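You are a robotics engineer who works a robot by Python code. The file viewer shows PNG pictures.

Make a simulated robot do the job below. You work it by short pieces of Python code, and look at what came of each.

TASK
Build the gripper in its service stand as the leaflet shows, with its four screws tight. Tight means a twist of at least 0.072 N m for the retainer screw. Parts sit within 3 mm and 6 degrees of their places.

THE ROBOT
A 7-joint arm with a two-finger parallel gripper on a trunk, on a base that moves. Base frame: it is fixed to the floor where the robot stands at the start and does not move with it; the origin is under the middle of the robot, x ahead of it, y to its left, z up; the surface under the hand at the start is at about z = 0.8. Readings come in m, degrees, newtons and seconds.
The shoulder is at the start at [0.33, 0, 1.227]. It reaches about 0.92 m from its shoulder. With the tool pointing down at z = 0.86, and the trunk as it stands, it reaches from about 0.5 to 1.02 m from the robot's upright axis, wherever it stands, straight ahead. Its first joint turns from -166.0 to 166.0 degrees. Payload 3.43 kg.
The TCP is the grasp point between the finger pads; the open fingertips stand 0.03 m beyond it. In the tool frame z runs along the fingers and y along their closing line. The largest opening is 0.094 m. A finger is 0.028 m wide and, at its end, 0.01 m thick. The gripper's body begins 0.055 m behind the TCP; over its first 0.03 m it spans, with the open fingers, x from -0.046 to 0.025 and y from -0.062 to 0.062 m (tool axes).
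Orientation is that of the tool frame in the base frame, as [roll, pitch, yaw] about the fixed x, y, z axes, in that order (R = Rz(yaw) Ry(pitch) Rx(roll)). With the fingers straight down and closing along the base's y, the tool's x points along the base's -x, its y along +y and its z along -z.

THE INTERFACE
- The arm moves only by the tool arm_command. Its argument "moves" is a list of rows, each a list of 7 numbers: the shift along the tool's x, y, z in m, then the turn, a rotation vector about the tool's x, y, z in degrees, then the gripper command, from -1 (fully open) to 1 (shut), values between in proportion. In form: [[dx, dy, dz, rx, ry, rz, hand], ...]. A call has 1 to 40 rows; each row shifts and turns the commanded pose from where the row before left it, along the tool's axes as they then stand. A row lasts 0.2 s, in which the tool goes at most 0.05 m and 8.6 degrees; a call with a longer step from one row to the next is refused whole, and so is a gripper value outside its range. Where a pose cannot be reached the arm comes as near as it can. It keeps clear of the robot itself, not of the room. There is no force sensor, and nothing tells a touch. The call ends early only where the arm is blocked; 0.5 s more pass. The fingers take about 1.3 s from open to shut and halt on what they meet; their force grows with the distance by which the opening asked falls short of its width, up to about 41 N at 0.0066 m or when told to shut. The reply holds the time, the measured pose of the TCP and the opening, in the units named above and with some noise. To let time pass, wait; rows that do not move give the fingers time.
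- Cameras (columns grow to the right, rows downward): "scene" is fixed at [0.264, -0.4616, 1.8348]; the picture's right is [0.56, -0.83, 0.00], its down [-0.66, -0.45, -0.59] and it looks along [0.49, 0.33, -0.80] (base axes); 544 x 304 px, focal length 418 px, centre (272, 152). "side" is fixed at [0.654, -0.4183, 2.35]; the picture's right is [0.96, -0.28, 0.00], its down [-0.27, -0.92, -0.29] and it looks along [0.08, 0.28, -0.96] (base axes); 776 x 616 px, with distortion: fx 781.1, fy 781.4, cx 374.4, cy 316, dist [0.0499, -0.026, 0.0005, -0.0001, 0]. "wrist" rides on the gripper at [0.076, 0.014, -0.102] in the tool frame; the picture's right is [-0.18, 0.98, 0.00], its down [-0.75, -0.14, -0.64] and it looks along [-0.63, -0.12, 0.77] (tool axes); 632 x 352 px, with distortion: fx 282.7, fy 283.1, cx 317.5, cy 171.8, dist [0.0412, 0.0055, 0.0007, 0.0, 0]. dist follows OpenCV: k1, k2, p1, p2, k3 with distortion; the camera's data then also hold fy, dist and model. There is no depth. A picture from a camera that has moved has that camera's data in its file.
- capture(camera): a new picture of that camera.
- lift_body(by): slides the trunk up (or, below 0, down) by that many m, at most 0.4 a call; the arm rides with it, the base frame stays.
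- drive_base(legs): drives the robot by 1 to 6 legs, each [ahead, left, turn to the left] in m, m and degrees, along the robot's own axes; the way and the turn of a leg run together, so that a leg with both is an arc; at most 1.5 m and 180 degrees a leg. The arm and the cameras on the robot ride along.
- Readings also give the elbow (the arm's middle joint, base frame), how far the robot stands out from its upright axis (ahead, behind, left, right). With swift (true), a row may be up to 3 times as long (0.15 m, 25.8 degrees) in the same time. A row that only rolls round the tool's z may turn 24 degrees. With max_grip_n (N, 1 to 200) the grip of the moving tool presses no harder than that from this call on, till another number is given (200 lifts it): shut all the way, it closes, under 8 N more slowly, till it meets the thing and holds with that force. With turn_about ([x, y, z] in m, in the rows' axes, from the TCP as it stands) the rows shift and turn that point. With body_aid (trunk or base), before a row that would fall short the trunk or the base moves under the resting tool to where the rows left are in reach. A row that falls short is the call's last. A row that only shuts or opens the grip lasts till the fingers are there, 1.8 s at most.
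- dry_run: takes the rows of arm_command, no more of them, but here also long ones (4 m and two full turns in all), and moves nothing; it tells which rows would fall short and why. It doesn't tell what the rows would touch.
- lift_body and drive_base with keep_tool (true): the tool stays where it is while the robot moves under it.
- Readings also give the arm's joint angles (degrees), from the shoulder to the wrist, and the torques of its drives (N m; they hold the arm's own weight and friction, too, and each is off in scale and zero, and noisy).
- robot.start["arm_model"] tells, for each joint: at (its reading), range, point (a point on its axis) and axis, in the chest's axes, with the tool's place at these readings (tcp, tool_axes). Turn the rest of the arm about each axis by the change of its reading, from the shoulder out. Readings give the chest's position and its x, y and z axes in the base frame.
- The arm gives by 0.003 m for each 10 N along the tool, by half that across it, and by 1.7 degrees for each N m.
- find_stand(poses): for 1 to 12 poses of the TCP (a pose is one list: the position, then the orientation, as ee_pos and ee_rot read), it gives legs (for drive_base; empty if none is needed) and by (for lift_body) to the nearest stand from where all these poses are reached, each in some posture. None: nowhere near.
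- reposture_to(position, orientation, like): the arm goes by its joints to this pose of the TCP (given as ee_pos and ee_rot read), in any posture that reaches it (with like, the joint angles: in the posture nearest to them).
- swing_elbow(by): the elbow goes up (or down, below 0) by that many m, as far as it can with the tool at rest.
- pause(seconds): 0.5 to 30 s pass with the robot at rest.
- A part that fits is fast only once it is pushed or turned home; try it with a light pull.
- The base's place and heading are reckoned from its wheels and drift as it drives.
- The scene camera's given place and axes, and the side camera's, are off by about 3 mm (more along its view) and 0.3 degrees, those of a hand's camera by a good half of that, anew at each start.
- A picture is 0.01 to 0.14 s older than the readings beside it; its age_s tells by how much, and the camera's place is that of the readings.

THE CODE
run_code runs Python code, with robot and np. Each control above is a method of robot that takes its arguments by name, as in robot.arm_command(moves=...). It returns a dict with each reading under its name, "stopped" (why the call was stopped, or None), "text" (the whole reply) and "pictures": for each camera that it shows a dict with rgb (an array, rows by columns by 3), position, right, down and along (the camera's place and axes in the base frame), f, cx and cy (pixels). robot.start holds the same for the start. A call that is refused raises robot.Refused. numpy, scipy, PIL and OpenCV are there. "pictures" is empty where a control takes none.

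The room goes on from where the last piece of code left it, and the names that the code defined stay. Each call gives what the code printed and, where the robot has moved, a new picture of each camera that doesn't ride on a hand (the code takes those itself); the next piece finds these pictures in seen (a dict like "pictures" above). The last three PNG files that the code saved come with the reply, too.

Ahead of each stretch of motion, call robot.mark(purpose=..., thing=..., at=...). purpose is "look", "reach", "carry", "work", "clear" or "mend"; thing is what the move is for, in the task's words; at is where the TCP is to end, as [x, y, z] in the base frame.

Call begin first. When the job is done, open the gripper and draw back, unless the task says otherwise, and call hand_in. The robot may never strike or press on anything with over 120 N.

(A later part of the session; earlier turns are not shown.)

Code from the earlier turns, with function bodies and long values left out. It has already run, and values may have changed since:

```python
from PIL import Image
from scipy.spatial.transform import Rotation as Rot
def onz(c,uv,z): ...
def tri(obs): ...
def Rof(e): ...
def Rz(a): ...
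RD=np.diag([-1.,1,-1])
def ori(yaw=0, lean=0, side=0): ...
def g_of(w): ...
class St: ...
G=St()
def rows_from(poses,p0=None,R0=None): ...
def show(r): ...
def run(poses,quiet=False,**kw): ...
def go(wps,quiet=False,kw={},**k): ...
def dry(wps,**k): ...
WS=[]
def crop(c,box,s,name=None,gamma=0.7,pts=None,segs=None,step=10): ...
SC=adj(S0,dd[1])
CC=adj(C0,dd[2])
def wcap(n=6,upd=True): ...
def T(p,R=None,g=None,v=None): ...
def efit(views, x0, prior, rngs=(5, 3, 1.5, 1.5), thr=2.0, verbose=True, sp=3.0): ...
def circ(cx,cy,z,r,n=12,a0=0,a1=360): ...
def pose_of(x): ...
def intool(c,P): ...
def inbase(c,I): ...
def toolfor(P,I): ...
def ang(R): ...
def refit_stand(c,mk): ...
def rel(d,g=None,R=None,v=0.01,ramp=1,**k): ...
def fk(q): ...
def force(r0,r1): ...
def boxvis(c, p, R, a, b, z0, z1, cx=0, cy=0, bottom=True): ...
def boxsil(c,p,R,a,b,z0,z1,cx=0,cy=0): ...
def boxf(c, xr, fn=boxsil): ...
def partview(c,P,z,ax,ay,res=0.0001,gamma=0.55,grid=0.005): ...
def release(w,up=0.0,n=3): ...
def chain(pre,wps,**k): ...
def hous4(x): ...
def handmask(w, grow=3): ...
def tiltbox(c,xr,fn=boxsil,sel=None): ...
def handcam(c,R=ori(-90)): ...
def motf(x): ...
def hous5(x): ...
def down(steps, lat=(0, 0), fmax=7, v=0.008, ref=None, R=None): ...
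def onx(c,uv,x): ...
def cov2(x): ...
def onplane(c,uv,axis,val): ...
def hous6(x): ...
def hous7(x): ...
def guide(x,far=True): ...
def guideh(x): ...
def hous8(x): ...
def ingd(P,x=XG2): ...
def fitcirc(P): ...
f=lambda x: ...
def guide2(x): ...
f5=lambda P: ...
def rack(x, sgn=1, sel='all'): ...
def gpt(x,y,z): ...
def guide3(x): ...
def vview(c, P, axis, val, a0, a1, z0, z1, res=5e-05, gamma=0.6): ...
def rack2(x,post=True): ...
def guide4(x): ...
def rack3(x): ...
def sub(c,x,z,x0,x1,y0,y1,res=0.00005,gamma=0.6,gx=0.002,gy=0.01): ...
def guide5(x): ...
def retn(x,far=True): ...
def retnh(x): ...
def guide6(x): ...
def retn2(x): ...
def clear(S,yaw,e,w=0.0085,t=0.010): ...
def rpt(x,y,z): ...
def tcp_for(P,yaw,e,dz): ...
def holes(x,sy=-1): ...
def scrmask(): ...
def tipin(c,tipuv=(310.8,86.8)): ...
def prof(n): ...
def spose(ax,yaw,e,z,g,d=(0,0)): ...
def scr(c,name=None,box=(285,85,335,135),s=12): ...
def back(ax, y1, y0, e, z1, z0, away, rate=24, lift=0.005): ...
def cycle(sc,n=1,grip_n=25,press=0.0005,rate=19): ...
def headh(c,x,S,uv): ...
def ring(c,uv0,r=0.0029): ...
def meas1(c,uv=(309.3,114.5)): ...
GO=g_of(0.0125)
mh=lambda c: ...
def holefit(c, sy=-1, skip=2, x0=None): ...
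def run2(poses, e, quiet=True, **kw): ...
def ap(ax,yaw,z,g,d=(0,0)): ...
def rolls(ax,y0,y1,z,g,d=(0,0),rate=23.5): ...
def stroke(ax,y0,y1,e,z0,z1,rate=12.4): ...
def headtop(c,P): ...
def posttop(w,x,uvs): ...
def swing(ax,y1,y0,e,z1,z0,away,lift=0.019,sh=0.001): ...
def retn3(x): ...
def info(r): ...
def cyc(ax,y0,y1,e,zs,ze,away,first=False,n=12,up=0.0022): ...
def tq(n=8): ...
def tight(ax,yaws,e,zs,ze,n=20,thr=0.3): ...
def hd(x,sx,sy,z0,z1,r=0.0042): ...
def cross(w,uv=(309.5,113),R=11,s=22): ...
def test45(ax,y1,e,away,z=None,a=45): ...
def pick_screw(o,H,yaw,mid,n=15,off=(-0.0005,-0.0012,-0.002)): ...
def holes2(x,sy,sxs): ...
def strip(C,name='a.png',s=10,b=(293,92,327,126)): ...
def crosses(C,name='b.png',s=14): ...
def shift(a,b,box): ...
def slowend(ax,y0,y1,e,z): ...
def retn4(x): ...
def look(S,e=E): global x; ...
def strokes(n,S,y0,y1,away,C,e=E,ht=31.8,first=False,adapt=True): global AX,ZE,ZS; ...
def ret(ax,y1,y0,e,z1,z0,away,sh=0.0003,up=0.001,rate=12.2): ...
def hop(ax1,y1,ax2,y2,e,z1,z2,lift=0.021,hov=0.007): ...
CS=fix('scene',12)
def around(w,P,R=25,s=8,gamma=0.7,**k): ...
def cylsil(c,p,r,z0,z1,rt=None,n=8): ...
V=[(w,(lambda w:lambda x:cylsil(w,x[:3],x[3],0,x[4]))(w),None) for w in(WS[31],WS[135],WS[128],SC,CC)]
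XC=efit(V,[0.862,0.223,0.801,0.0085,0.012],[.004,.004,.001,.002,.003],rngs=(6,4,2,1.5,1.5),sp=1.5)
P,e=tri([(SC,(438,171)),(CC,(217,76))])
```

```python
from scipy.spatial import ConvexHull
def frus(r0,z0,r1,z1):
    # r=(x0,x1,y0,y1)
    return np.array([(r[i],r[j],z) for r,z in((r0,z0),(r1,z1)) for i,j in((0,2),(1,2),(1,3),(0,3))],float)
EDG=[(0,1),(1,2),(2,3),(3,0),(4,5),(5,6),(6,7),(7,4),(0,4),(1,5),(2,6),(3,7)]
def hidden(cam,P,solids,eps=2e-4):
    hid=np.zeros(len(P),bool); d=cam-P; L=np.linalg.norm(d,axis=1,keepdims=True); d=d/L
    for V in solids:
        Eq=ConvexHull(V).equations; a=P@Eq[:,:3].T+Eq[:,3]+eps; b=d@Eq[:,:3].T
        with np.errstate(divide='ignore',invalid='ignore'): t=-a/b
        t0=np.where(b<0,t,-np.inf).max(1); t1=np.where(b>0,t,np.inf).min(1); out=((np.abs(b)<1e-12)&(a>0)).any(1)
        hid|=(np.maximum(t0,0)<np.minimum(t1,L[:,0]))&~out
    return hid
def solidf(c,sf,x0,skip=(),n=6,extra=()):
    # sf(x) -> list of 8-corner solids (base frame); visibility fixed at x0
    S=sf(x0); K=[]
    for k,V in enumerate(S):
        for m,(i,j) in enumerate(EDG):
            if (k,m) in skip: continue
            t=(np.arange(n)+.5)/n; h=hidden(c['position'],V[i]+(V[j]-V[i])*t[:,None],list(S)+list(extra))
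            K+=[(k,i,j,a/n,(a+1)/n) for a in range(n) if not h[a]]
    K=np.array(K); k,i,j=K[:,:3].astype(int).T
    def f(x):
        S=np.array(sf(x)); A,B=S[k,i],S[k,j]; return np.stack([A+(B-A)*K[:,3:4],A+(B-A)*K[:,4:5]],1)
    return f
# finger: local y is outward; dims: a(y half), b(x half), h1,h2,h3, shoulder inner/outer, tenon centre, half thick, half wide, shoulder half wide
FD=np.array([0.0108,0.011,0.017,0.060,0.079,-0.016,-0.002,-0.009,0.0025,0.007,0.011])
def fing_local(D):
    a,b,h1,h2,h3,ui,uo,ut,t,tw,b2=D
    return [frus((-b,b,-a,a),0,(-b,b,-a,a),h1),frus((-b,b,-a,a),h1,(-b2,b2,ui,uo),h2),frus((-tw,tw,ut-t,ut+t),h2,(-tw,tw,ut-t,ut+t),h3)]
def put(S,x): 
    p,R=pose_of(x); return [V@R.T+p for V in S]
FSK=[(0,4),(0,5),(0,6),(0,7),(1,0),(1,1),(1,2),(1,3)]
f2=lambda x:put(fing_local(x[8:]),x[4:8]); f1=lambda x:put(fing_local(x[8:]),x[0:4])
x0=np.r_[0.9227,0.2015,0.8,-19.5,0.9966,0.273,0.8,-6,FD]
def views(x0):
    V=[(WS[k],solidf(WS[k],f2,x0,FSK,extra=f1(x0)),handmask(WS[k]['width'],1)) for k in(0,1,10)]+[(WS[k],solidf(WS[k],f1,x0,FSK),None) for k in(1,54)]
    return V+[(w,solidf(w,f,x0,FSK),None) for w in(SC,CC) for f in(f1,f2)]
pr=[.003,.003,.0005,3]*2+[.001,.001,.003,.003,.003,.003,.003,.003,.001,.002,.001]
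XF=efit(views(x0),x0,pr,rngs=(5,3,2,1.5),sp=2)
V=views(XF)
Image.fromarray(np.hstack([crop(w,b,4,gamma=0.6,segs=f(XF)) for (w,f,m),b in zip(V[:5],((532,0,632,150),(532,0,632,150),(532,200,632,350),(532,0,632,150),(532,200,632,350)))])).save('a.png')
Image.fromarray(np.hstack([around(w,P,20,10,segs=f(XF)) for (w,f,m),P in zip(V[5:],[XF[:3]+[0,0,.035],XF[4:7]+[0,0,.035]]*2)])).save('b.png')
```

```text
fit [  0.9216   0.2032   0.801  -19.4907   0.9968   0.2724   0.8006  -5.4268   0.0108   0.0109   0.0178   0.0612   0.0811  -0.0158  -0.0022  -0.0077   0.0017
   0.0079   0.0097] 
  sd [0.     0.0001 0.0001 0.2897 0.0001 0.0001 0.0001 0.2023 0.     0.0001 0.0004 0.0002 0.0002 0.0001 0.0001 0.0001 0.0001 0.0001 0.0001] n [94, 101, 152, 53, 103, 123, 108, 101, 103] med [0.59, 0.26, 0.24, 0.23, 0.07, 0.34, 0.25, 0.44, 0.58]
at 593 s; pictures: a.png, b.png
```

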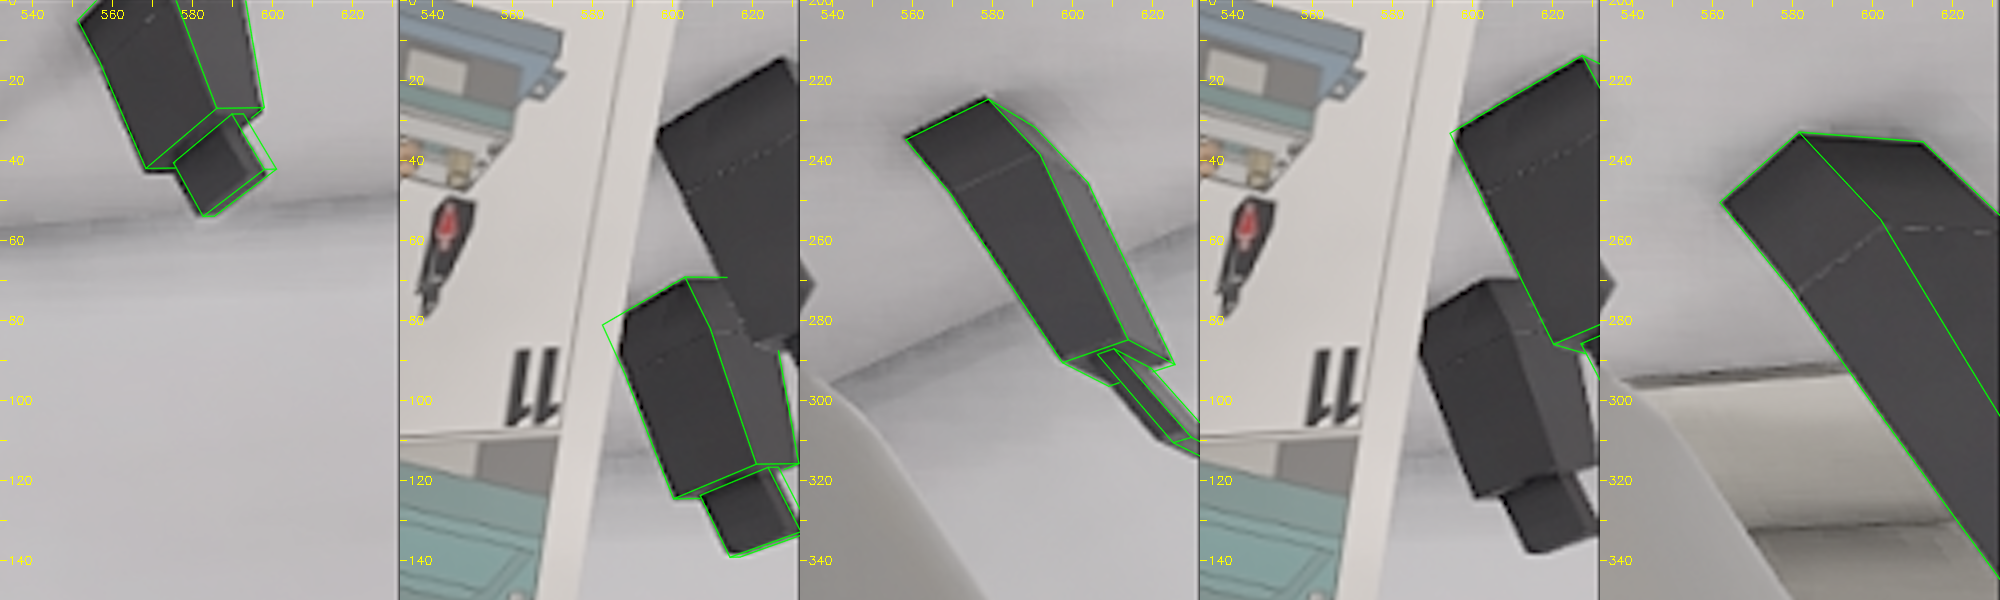

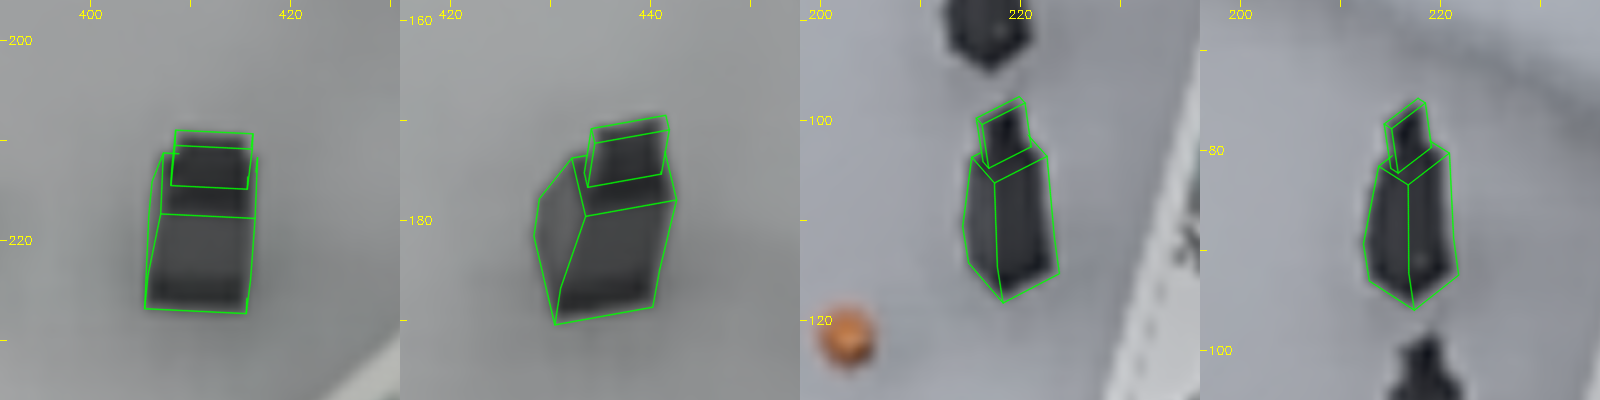

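```python
G.off=np.array([0.0045,0.003,-0.013]); G.Roff=Rz(0.4)
YC=-29; pc=np.array([XC[0],XC[1],0.8325]); p0=G.p.copy()
robot.mark(purpose='reach',thing='cap',at=list(pc))
pre=[(p0,G.R.copy(),GO)]
wps=[(p0+[0,0,0.012],None,GO,0.01),(p0+[0.002,0.002,0.045],None,GO,0.02),T([0.775,0.03,0.965],ori(-70),g_of(0.03)),T(pc+[-0.03,-0.005,0.095],ori(YC-8),g_of(0.032)),T(pc+[-0.002,0,0.05],ori(YC),g_of(0.032),0.03),T(pc+[0,0,0.022],ori(YC),g_of(0.032),0.015)]
ps=chain(pre,wps,w=8.2); print(len(ps))
r=run(ps)
c=wcap(n=10)
XC2=efit([(c,lambda x:cylsil(c,x[:3],x[3],0,x[4]),handmask(c['width'],1))],XC,[.002,.002,.0007,.0005,.001],rngs=(5,3,1.5,1.5),sp=1.5)
around(c,XC2[:3],60,7,name='a.png',segs=cylsil(c,XC2[:3],XC2[3],0,XC2[4]))
Image.fromarray(np.clip(c['rgb'],0,255).astype(np.uint8)).resize((1264,704),Image.BICUBIC).save('b.png')
```

```text
20
STOPPED time: 596.0
ee_pos: [0.765, -0.0859, 0.9504]
ee_rot: [179.9, 0.1, 80.6]
width: 0.0222
joint angles: [-40.7, 91.3, 98.1, 102.8, -89.4, -81.7, 37.2]
joint torques: [1.71, 14.36, -8.57, 2.19, -0.89, -0.09, 0.25]
elbow: [0.6331, 0.2125, 1.2017]
joints allow a turn about the tool's z of: [130.0, -210.0]
trunk travel left (down, up): [-0.396, 0.214]
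robot x, y, heading: [0.0017, 0.0064, 0.0]
stands out: [0.87, 0.45, 0.29, 0.29]
chest position: [0.3306, 0.001, 1.2005]
chest axes: [[1.0, 0.0004, -0.0001], [-0.0004, 1.0, -0.0003], [0.0001, 0.0003, 1.0]]
stopped in row 8: the arm was blocked (arm near the robot's body); the commanded pose is now the measured one
t 596.0 pos [ 0.765  -0.0859  0.9504] err mm [-104.6 -312.4  108.9] rot err [ -0.05  -0.14 -70.8 ] w 0.0222 stop stopped in row 8: the arm was blocked (arm near the robot's body); the commanded pose is now the measured one
   q [-40.7, 91.3, 98.1, 102.8, -89.4, -81.7, 37.2] tq [1.71, 14.36, -8.57, 2.19, -0.89, -0.09, 0.25]
pic 142 tool [ 0.7648 -0.0854  0.9516] cmd-true mm [ 104.8  311.9 -110.1] deg [ 0.03  0.26 70.77] ori [  0.04  -0.28 -99.37]
numpy/_core/fromnumeric.py:3860: RuntimeWarning: Mean of empty slice.
  return _methods._mean(a, axis=axis, dtype=dtype,
numpy/_core/_methods.py:144: RuntimeWarning: invalid value encountered in scalar divide
  ret = ret.dtype.type(ret / rcount)
fit [0.8651 0.2235 0.7996 0.0088 0.0118] 
  sd [0.002  0.002  0.0007 0.0005 0.001 ] n [0] med [nan]
at 596 s; pictures: scene, side, a.png, b.png
```

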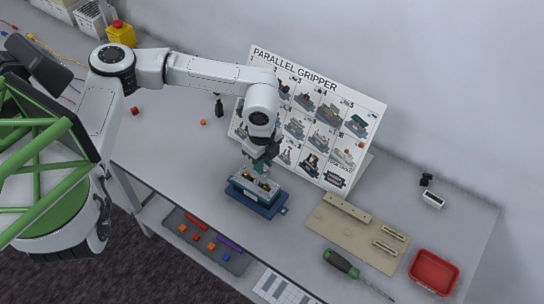

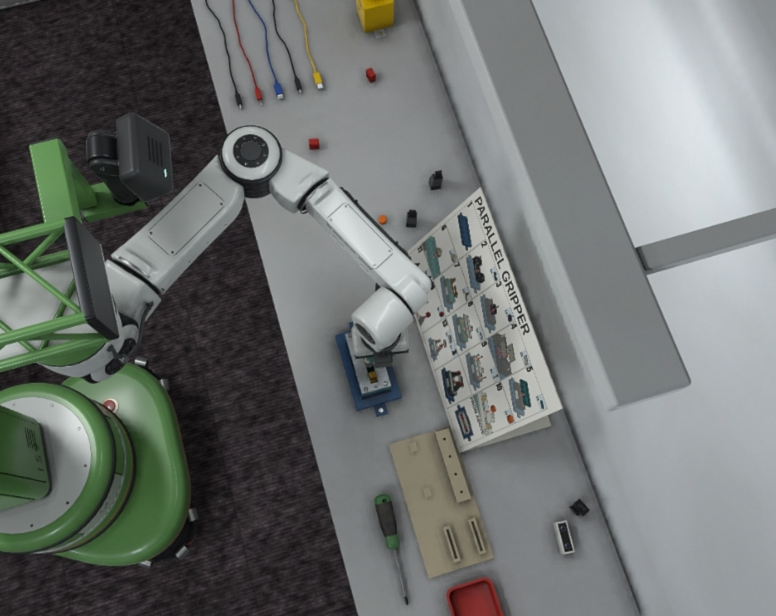

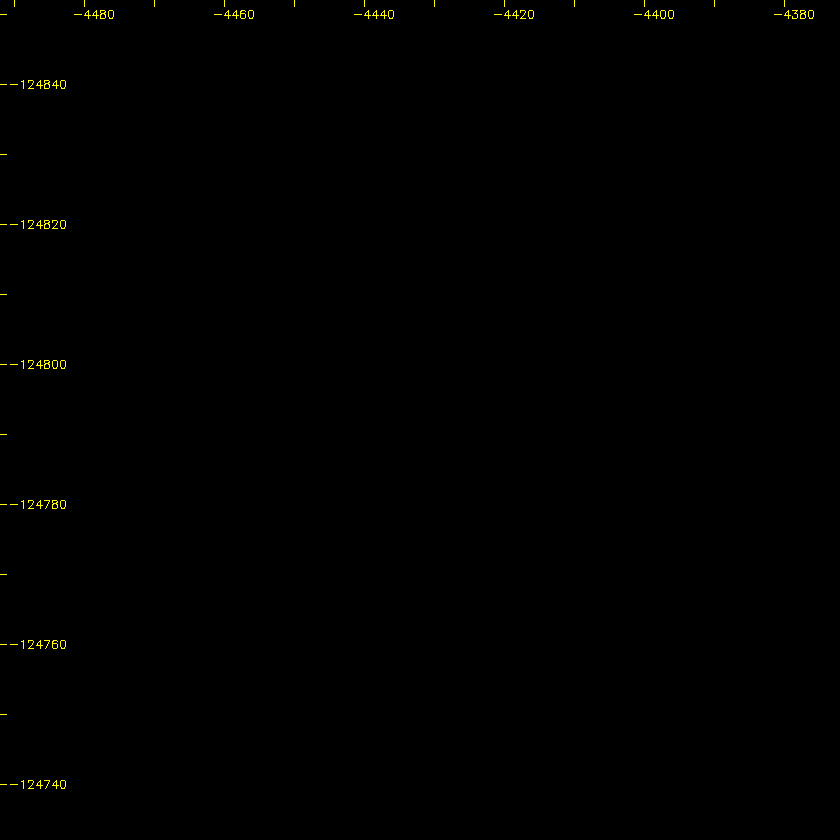

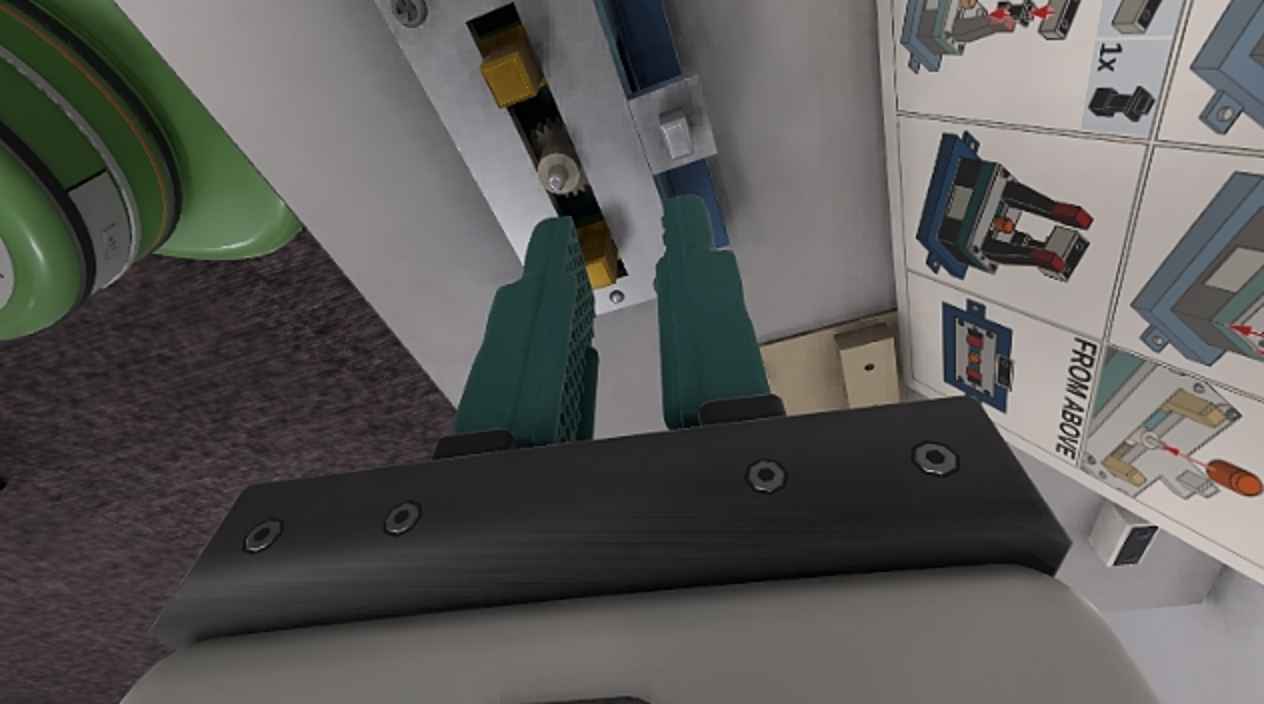

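```python
def resync():
    r=G.last; G.p=np.array(r['ee_pos']); G.R=Rof(r['ee_rot']); G.g=g_of(r['width'])
resync(); w=WS[-1]; G.p=w['tool'][0].copy(); G.R=w['tool'][1].copy(); G.off=np.zeros(3); G.Roff=np.eye(3); print(G.p,G.g)
for z in(0.1,0.2,0.3): print('base front',z,np.round(onz(SC,[(191,490),(160,385),(170,545),(133,480)],z),3).tolist())
print('shelf',[np.round(onz(CC,[(137,219),(230,287)],z),3).tolist() for z in(0.15,0.25,0.35,0.45)])
print('leg',np.round(onz(CC,[(150,238)],0.0),3), 'table edge',np.round(onz(CC,[(105,160),(290,285)],0.8),3))
def P6(p,yaw): return [float(v) for v in p]+[float(v) for v in Rot.from_matrix(ori(yaw)).as_euler('xyz',degrees=True)]
A=[P6((0.865,0.2235,0.832),-29),P6((0.9216,0.203,0.87),-109),P6((0.9968,0.272,0.87),-95),P6((0.743,-0.04,0.96),-90),P6((0.743,-0.115,0.96),90),P6((0.77,0.44,0.835),-100),P6((0.92,0.55,0.835),-60),P6((0.743,-0.1,1.01),-90)]
print(robot.find_stand(poses=A)['text'])
B=[P6((1.005,-0.495,0.835),-90),P6((1.05,-0.455,0.86),-90),P6((0.784,-0.076,0.95),-90)]
print(robot.find_stand(poses=B)['text'])
Image.fromarray(np.clip(CS['rgb'],0,255).astype(np.uint8)).resize((1632,912),Image.BICUBIC).save('a.png')
```

```text
[ 0.7648 -0.0854  0.9516] 0.5286624203821656
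base front 0.1 [[0.21, -0.116, 0.1], [0.189, 0.202, 0.1], [0.124, -0.243, 0.1], [0.061, -0.042, 0.1]]
base front 0.2 [[0.23, -0.13, 0.2], [0.21, 0.174, 0.2], [0.148, -0.251, 0.2], [0.088, -0.059, 0.2]]
base front 0.3 [[0.25, -0.143, 0.3], [0.23, 0.147, 0.3], [0.171, -0.259, 0.3], [0.114, -0.076, 0.3]]
shelf [[[0.64, 0.534, 0.15], [0.635, 0.002, 0.15]], [[0.618, 0.475, 0.25], [0.613, -0.026, 0.25]], [[0.596, 0.416, 0.35], [0.591, -0.053, 0.35]], [[0.573, 0.357, 0.45], [0.569, -0.08, 0.45]]]
leg [[0.637 0.499 0.   ]] table edge [[ 0.583  0.375  0.8  ]
 [ 0.581 -0.296  0.8  ]]
legs: [[0.15, 0.225, 0.0]]
by: 0.0
legs: [[0.225, -0.225, 0.0]]
by: 0.0
at 596 s; pictures: scene, side, a.png
```

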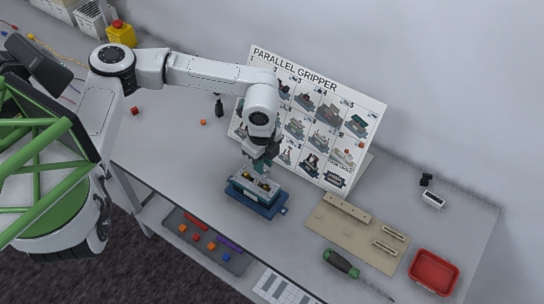

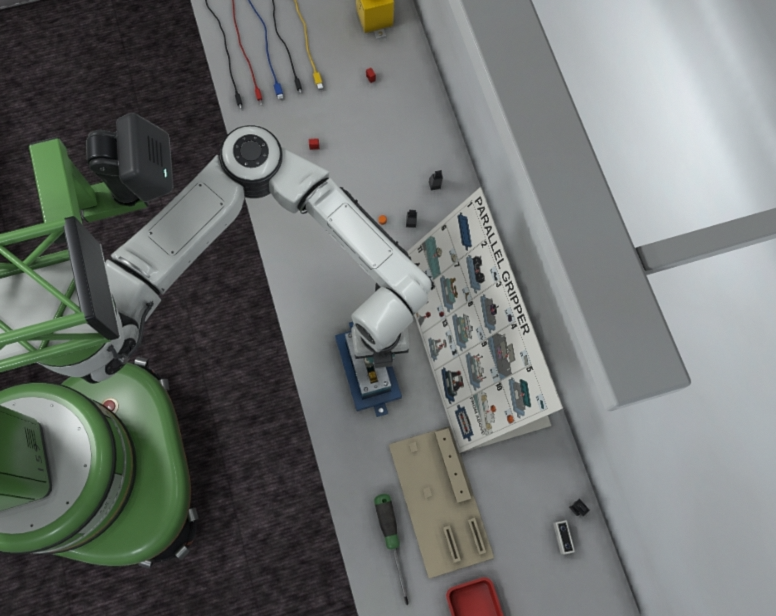

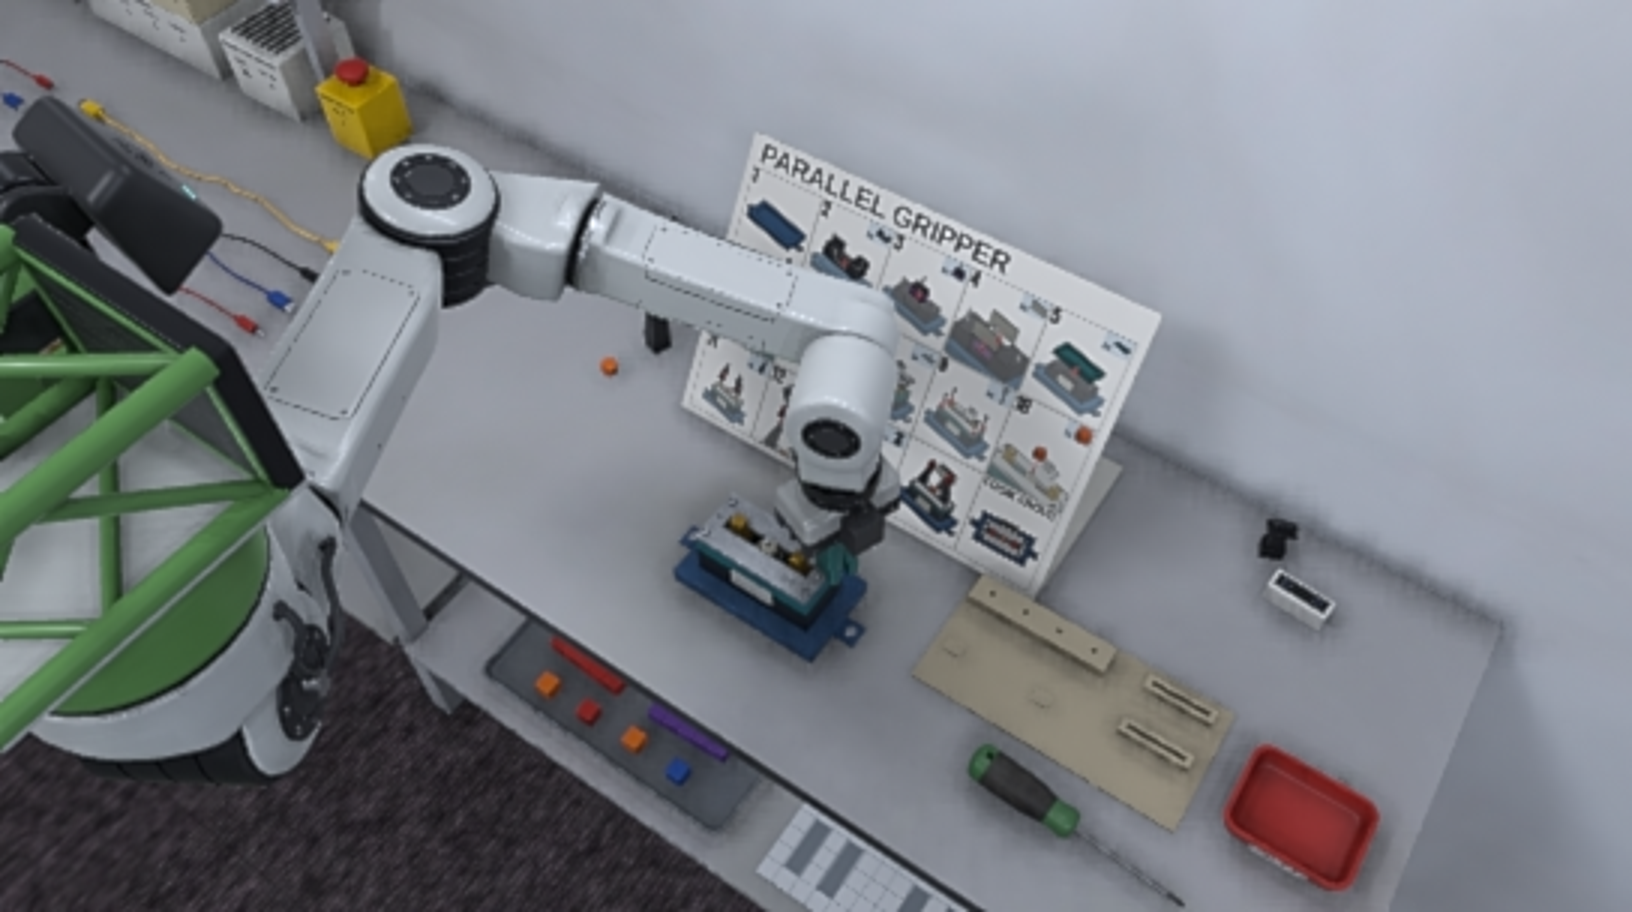

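```python
for i,l in enumerate(G.log[:88]):
    r=l[3]
    if r['ee_pos'][1]>0.1: print(i,r['time'],r['ee_pos'],r['joint angles'],r['elbow'],r['chest position'][2])
am=robot.start['arm_model']; print(am)
```

```text
3 12.3 [0.6658, 0.1565, 0.9114] [-83.1, 81.7, 102.2, 114.8, -77.5, -82.5, 61.1] [0.4088, 0.3591, 1.1677] 1.2269
4 14.1 [0.6664, 0.1603, 0.8448] [-83.2, 76.3, 108.0, 110.3, -70.4, -78.4, 63.2] [0.4076, 0.3521, 1.1274] 1.2269
5 15.3 [0.6661, 0.1601, 0.8446] [-83.2, 76.2, 108.0, 110.3, -70.4, -78.4, 63.2] [0.4076, 0.3521, 1.1274] 1.2269
11 25.6 [0.6549, 0.3066, 0.9046] [-95.4, 77.9, 97.4, 99.0, -77.2, -84.8, 47.9] [0.3341, 0.364, 1.145] 1.2297
12 27.5 [0.6589, 0.3079, 0.8442] [-94.8, 72.8, 101.2, 94.8, -71.5, -80.9, 48.8] [0.3374, 0.3545, 1.1143] 1.2297
13 28.1 [0.659, 0.3081, 0.8441] [-94.7, 72.8, 101.1, 94.8, -71.5, -80.9, 48.9] [0.3384, 0.3526, 1.1109] 1.2297
35 65.8 [0.7822, 0.1472, 0.8881] [-68.4, 69.2, 89.1, 93.3, -69.0, -91.8, 86.5] [0.4946, 0.3105, 1.0928] 1.2255
36 67.2 [0.7821, 0.1454, 0.8321] [-68.2, 65.4, 93.0, 89.1, -65.3, -86.9, 89.0] [0.4905, 0.2978, 1.0696] 1.2262
37 68.9 [0.7822, 0.1454, 0.8321] [-68.2, 65.3, 93.0, 89.1, -65.3, -87.0, 89.0] [0.4905, 0.2978, 1.0696] 1.2262
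43 80.4 [0.634, 0.4102, 0.8691] [-99.0, 72.8, 93.3, 83.2, -73.3, -85.0, 104.5] [0.3079, 0.3536, 1.1107] 1.2256
44 82.6 [0.6325, 0.4113, 0.8385] [-99.1, 70.9, 95.6, 81.4, -71.4, -81.9, 105.7] [0.3123, 0.3528, 1.1002] 1.2264
45 83.2 [0.6326, 0.4115, 0.8384] [-99.1, 70.9, 95.6, 81.3, -71.4, -81.9, 105.8] [0.3123, 0.3528, 1.1002] 1.2264
77 132.6 [0.7496, 0.3475, 0.8883] [-81.2, 72.9, 88.5, 75.6, -72.9, -87.4, 99.0] [0.4195, 0.3472, 1.1192] 1.2279
78 134.5 [0.75, 0.3504, 0.8304] [-80.5, 69.0, 91.3, 71.4, -70.1, -82.2, 101.1] [0.4244, 0.3343, 1.0902] 1.2276
79 135.6 [0.7501, 0.3498, 0.8305] [-80.4, 69.0, 91.2, 71.1, -70.2, -82.2, 101.3] [0.4258, 0.3332, 1.0941] 1.2276
{'at': [-92.91, 84.97, 64.64, 114.26, -96.05, -115.17, -21.58], 'range': [[-164.0, 164.0], [-66.0, 124.0], [-147.0, 147.0], [2.0, 147.0], [-164.0, 164.0], [-115.0, 115.0], [-172.0, 172.0]], 'point': [[-0.0002, -0.0002, 0.1003], [-0.0002, -0.0002, 0.0003], [-0.0058, 0.1106, -0.0095], [0.0148, 0.3721, -0.0162], [0.1156, 0.3723, 0.0321], [0.2802, 0.2378, 0.1272], [0.2802, 0.2378, 0.0572]], 'axis': [[0.0001, 0.0001, -1.0], [0.9987, 0.0508, 0.0001], [-0.0506, 0.9949, -0.0876], [0.4318, -0.0573, -0.9001], [0.8418, -0.3328, 0.425], [-0.3676, -0.93, 0.0], [-0.0002, 0.0001, -1.0]], 'slides': [False, False, False, False, False, False, False], 'tcp': [0.2801, 0.2378, -0.0778], 'tool_axes': [[-1.0, -0.0002, 0.0002], [-0.0002, 1.0, 0.0001], [-0.0002, 0.0001, -1.0]]}
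at 596 s; pictures: none, as the robot has not moved
```

```python
robot.mark(purpose='reach',thing='cap',at=list(pc))
r=robot.swing_elbow(by=-0.08); G.last=r; print(r['stopped'],r['joint angles'],r['elbow'],r['ee_pos'],r['chest position'])
wps=[(np.array([0.722,-0.068,0.955]),ori(YC),g_of(0.032))]
d=dry(wps,w=8.2)
```

```text
None [-40.6, 91.3, 98.2, 102.8, -89.4, -81.7, 37.3] [0.636, 0.2121, 1.2043] [0.7649, -0.0881, 0.9512] [0.3308, 0.0005, 1.2005]
11 every row is in reach
at 597 s; pictures: scene, side
```

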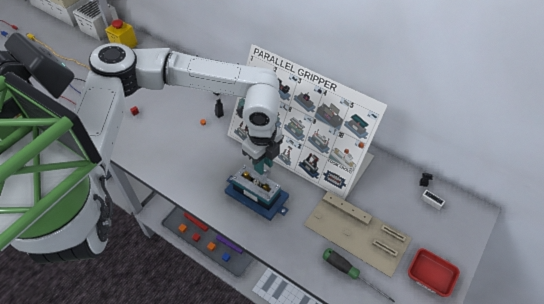

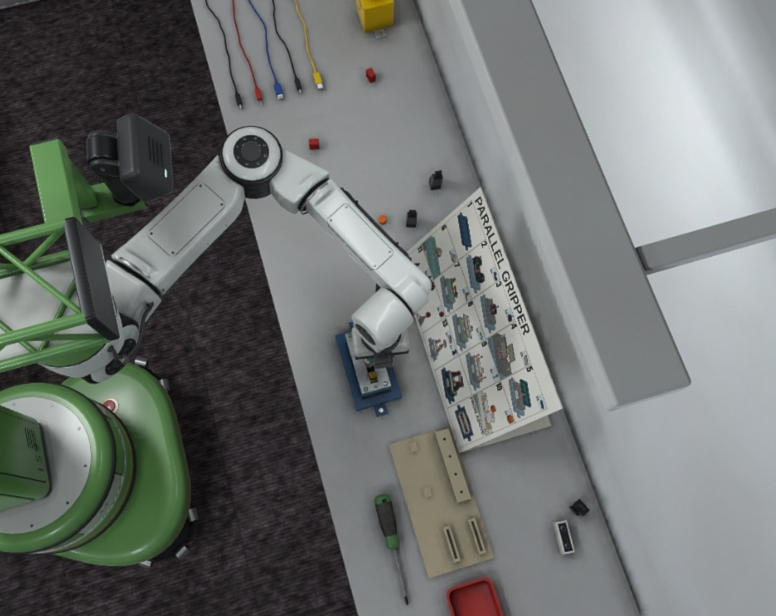

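```python
r=robot.lift_body(by=0.08,keep_tool=True); G.last=r; print(r['text'])
```

```text
time: 598.8
ee_pos: [0.7652, -0.088, 0.9511]
ee_rot: [179.9, 0.0, 80.6]
width: 0.0222
joint angles: [-39.5, 85.1, 104.7, 99.7, -82.4, -76.4, 37.7]
joint torques: [0.26, 14.9, -8.79, 2.67, -0.87, -0.31, 0.13]
elbow: [0.6358, 0.2068, 1.2379]
trunk travel left (down, up): [-0.476, 0.134]
robot x, y, heading: [0.0017, 0.0062, 0.0]
stands out: [0.871, 0.45, 0.29, 0.29]
chest position: [0.3304, 0.0008, 1.2794]
chest axes: [[1.0, 0.0, -0.0002], [0.0, 1.0, -0.0001], [0.0002, 0.0001, 1.0]]
at 599 s; pictures: scene, side
```

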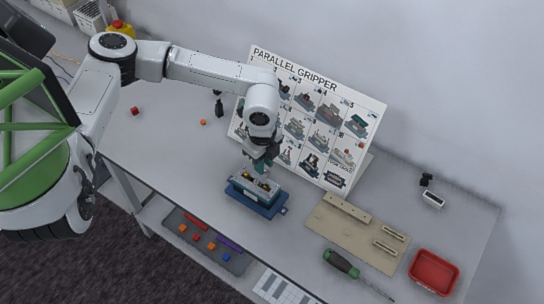

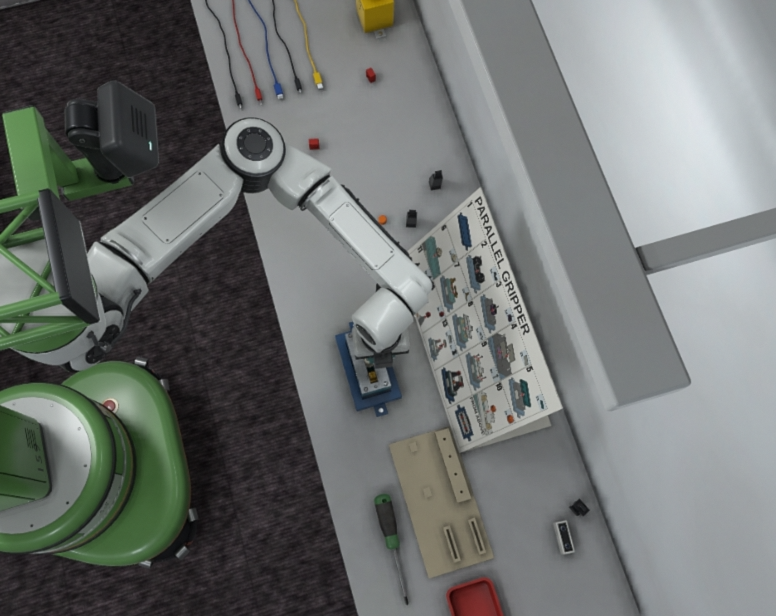

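```python
def run(poses,quiet=False,**kw):
    for i in range(0,len(poses),40):
        ch=poses[i:i+40]
        r=robot.arm_command(moves=rows_from(ch),**kw)
        G.p,G.R,G.g=ch[-1][0].copy(),ch[-1][1].copy(),ch[-1][2]; G.last=r
        G.log.append((G.p.copy(),G.R.copy(),G.g,{k:v for k,v in r.items() if k not in('pictures',)}))
        if r['stopped']:
            G.p=np.array(r['ee_pos']); G.R=Rof(r['ee_rot']); G.off=np.zeros(3); G.Roff=np.eye(3)
            raise RuntimeError('STOPPED '+r['text'])
    if not quiet: show(r)
    return r
G.p=np.array([0.7650,-0.0875,0.9513]); G.R=ori(-99.4)
r=go([(np.array([0.724,-0.068,0.945]),ori(YC),g_of(0.032))],w=8.2)
c=wcap(n=10); CA=c
x=efit([(c,retn4,handmask(c['width'],1))],[0.7435,-0.0763,0.8696,-0.7],[.0015,.0015,.0005,.6],rngs=(3,2,1.5),sp=2); c['x']=x.copy()
r=robot.drive_base(legs=[[0.135,0.29,0]]); G.last=r; print(r['text'])
```

```text
t 602.1 pos [ 0.7235 -0.0673  0.9449] err mm [-0.5  0.7 -0.1] rot err [-0.14 -0.04  0.2 ] w 0.0314 stop None
   q [-46.0, 81.0, 103.3, 108.5, -77.0, -80.2, -35.7] tq [1.21, 13.0, -8.72, 3.21, -0.85, -0.22, 0.14]
pic 143 tool [ 0.7237 -0.0668  0.945 ] cmd-true mm [ 0.3 -1.2 -0. ] deg [ 0.15  0.16 -0.14] ori [ -0.11  -0.2  -28.86]
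fit [ 0.7438 -0.0759  0.8693 -0.583 ] 
  sd [0.0001 0.     0.0002 0.0396] n [255] med [0.1]
time: 604.2
ee_pos: [0.8574, 0.2231, 0.9444]
ee_rot: [-179.8, 0.1, 151.2]
width: 0.0314
joint angles: [-46.1, 81.0, 103.3, 108.5, -77.1, -80.2, -35.7]
joint torques: [0.77, 13.17, -8.15, 3.27, -0.79, -0.27, 0.1]
elbow: [0.742, 0.5248, 1.2142]
trunk travel left (down, up): [-0.474, 0.136]
robot x, y, heading: [0.1364, 0.2903, -0.0]
stands out: [0.829, 0.45, 0.343, 0.343]
chest position: [0.464, 0.2898, 1.2782]
chest axes: [[1.0, 0.0007, -0.0001], [-0.0007, 1.0, 0.0001], [0.0001, -0.0001, 1.0]]
at 604 s; pictures: scene, side
```

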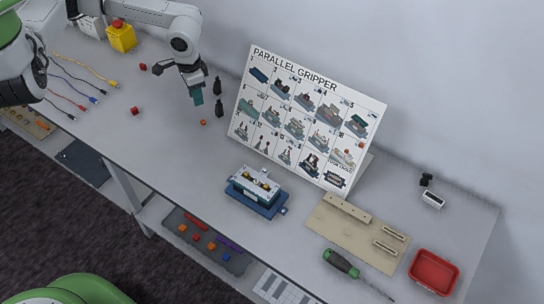

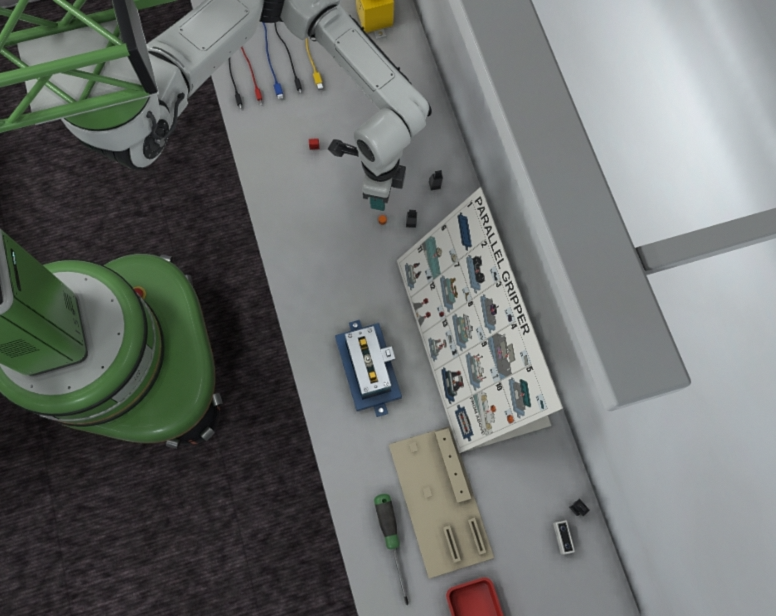

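```python
G.p=np.array(r['ee_pos']); c=wcap(n=12,upd=False); G.p=c['tool'][0].copy(); G.off=np.zeros(3); G.Roff=G.R@c['tool'][1].T; CB=c
Image.fromarray(np.clip(c['rgb'],0,255).astype(np.uint8)).resize((1264,704),Image.BICUBIC).save('b.png')
V=[(c,solidf(c,f,XF,FSK),handmask(c['width'],1)) for f in(f1,f2)]
crop(c,(230,30,530,230),4,'a.png',segs=np.concatenate([f(XF) for w,f,m in V]+[cylsil(c,XC[:3],XC[3],0,XC[4])]))
```

```text
pic 144 tool [0.8577 0.2235 0.9449] cmd-true mm [-0.3 -0.4 -0.5] deg [ 0.21  0.15 -0.14] ori [ -0.17  -0.21 -28.86]
at 604 s; pictures: b.png, a.png
```

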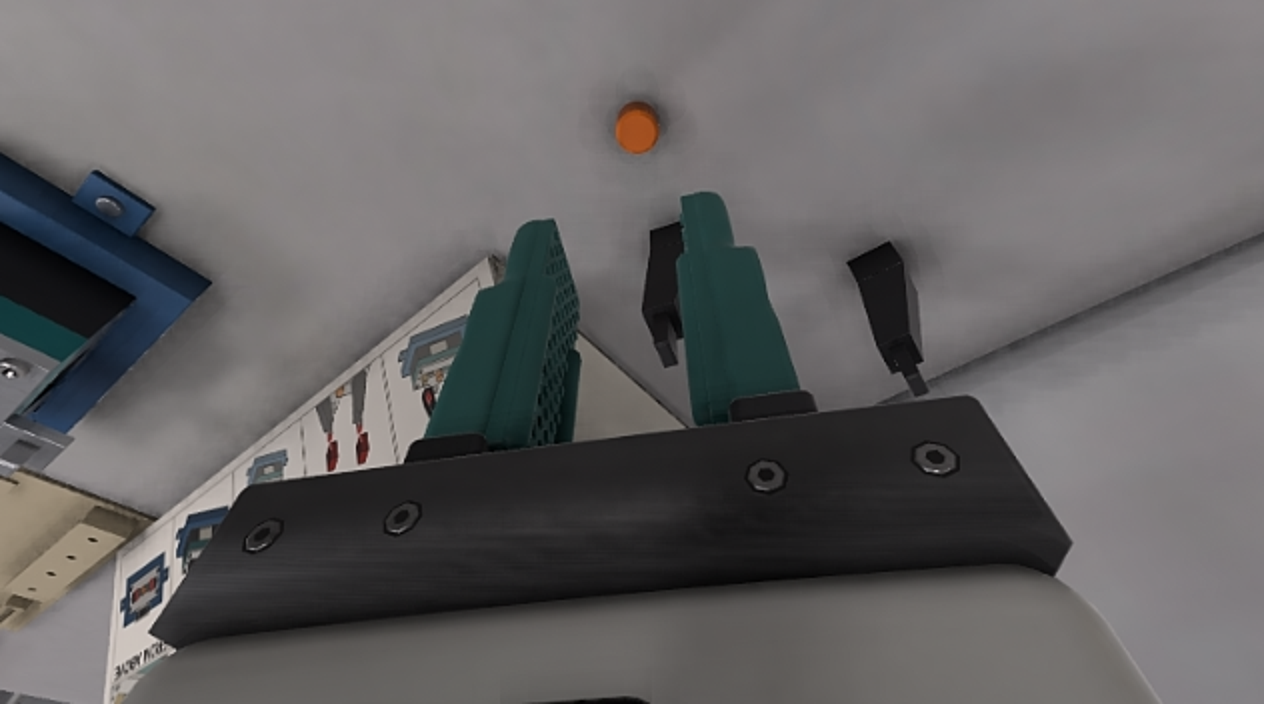

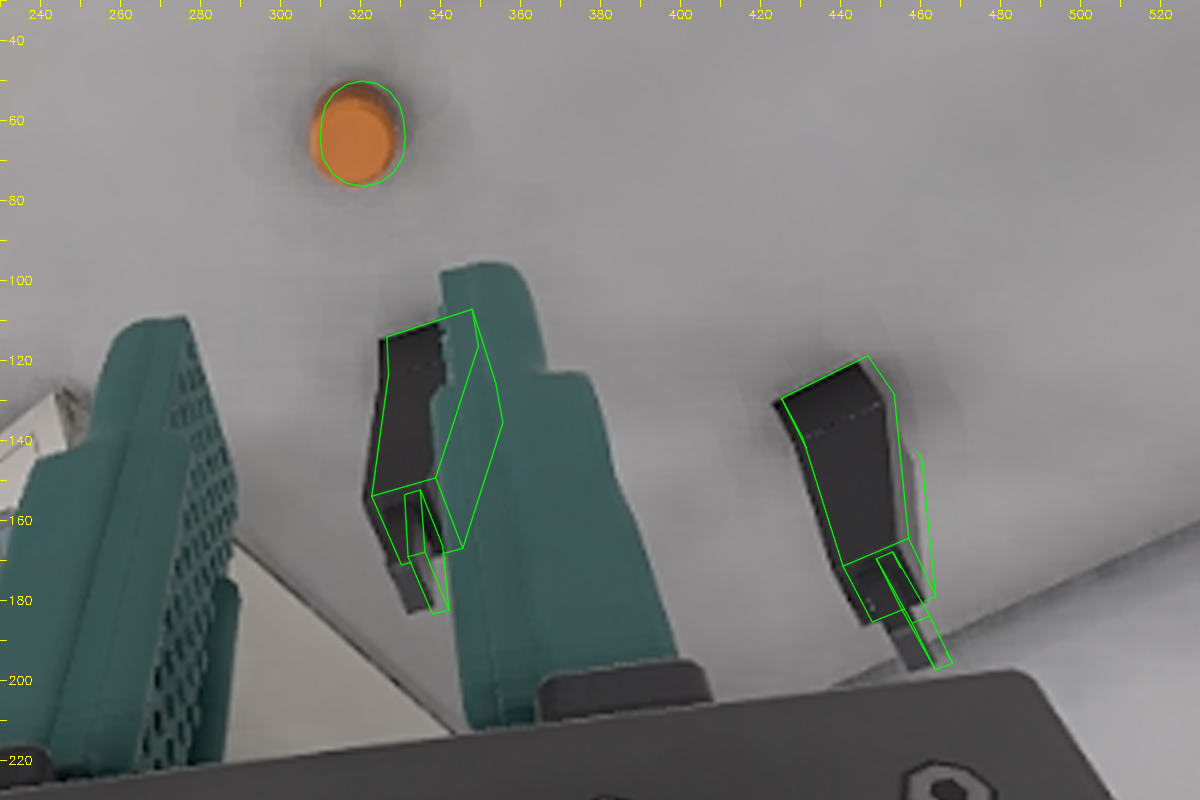

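```python
PIV=np.array([0.865,0.22,0.8])
def drift(S,d): return (np.array(S)-PIV)@Rz(d[2]).T+PIV+[d[0],d[1],0]
XF0=XF.copy(); XF0[15:18]=[-0.009,0.0025,0.007]
hm=handmask(c['width'],2)
def allv(x0):
    V=views(x0[:19]); V=[(w,(lambda f:lambda x:f(x[:19]))(f),m) for w,f,m in V]
    for f in(f1,f2):
        g=solidf(c,f,x0[:19],FSK); V.append((c,(lambda g:lambda x:drift(g(x[:19]),x[19:]))(g),hm))
    V.append((c,lambda x:drift(cylsil(c,XC[:3],XC[3],0,XC[4]),x[19:]),hm)); return V
x0=np.r_[XF0,-0.0008,-0.0018,0]
XX=efit(allv(x0),x0,pr+[.003,.003,.5],rngs=(3,2,1.5),sp=2); XF=XX[:19]; DR=XX[19:]; FD=XF[8:]
crop(c,(290,40,490,210),6,'a.png',segs=np.concatenate([f(XX) for w,f,m in allv(XX)[-3:]]))
pcap=drift([XC[:3]],DR)[0]; print(pcap)
XC2=efit([(c,lambda x:cylsil(c,x[:3],x[3],0,x[4]),hm)],np.r_[pcap,XC[3:]],[.002,.002,.0005,.0005,.0005],rngs=(3,1.5,1.5),sp=1.5)
```

```text
fit [  0.9216   0.2031   0.801  -19.2691   0.9967   0.2724   0.8007  -5.1135   0.0108   0.0108   0.0178   0.0619   0.0808  -0.016   -0.0022  -0.009    0.0029
   0.0068   0.0096  -0.0008  -0.0018  -0.2145] 
  sd [0.     0.0001 0.0001 0.2432 0.0001 0.0001 0.0001 0.1726 0.     0.     0.0003 0.0001 0.0001 0.0001 0.0001 0.0001 0.     0.0001 0.0001 0.0001 0.0001 0.0583] n [102, 111, 159, 54, 101, 113, 106, 100, 101, 93, 135, 28] med [0.78, 0.19, 0.18, 0.18, 0.09, 0.28, 0.2, 0.52, 0.6, 0.15, 0.13, 0.45]
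[0.8644 0.2218 0.7996]
fit [0.8639 0.222  0.7996 0.009  0.0117] 
  sd [0.0002 0.0001 0.0005 0.0001 0.0004] n [39] med [0.06]
at 604 s; pictures: a.png
```

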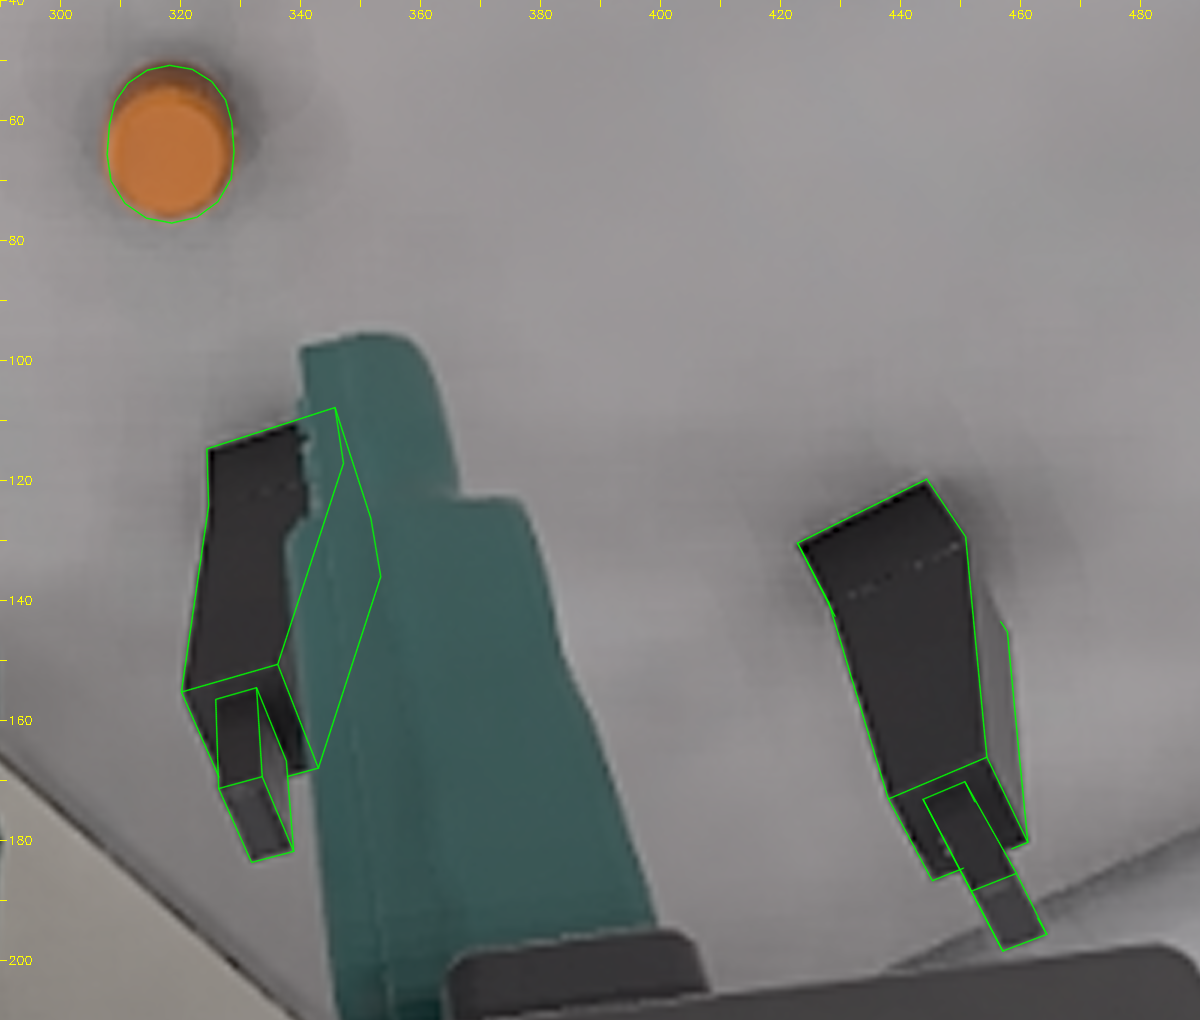

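```python
pc=np.array([XC2[0],XC2[1],0.8325])
robot.mark(purpose='reach',thing='cap',at=list(pc))
r=go([T(pc+[-0.002,0.001,0.06],ori(YC),g_of(0.03),0.03),T(pc+[0,0,0.02],ori(YC),g_of(0.028),0.02),T(pc,ori(YC),g_of(0.028),0.012)])
c=wcap(n=10)
XC3=efit([(c,lambda x:cylsil(c,x[:3],x[3],0,x[4]),handmask(c['width'],1))],XC2,[.002,.002,.0007,.0003,.0005],rngs=(4,2,1.5,1.5),sp=1.5)
print('cap in tool',c['tool'][1].T@(XC3[:3]-c['tool'][0])*1000)
around(c,XC3[:3],60,7,name='a.png',segs=cylsil(c,XC3[:3],XC3[3],0,XC3[4]))
```

```text
t 607.1 pos [0.8635 0.2208 0.8315] err mm [-0.4 -1.2 -1. ] rot err [-0.44 -0.15  0.34] w 0.0282 stop None
   q [-44.0, 71.6, 111.2, 97.8, -68.1, -72.7, -31.6] tq [1.0, 13.6, -7.53, 4.09, -0.74, -0.15, 0.16]
pic 145 tool [0.8641 0.222  0.8311] cmd-true mm [-0.2  0.   1.4] deg [ 0.32  0.14 -0.27] ori [ -0.11  -0.01 -28.86]
fit [0.8639 0.2222 0.7994 0.009  0.0107] 
  sd [0.0003 0.0003 0.0007 0.0001 0.0002] n [67] med [0.21]
cap in tool [ 0.2515  0.1423 31.6876]
at 607 s; pictures: scene, side, a.png
```

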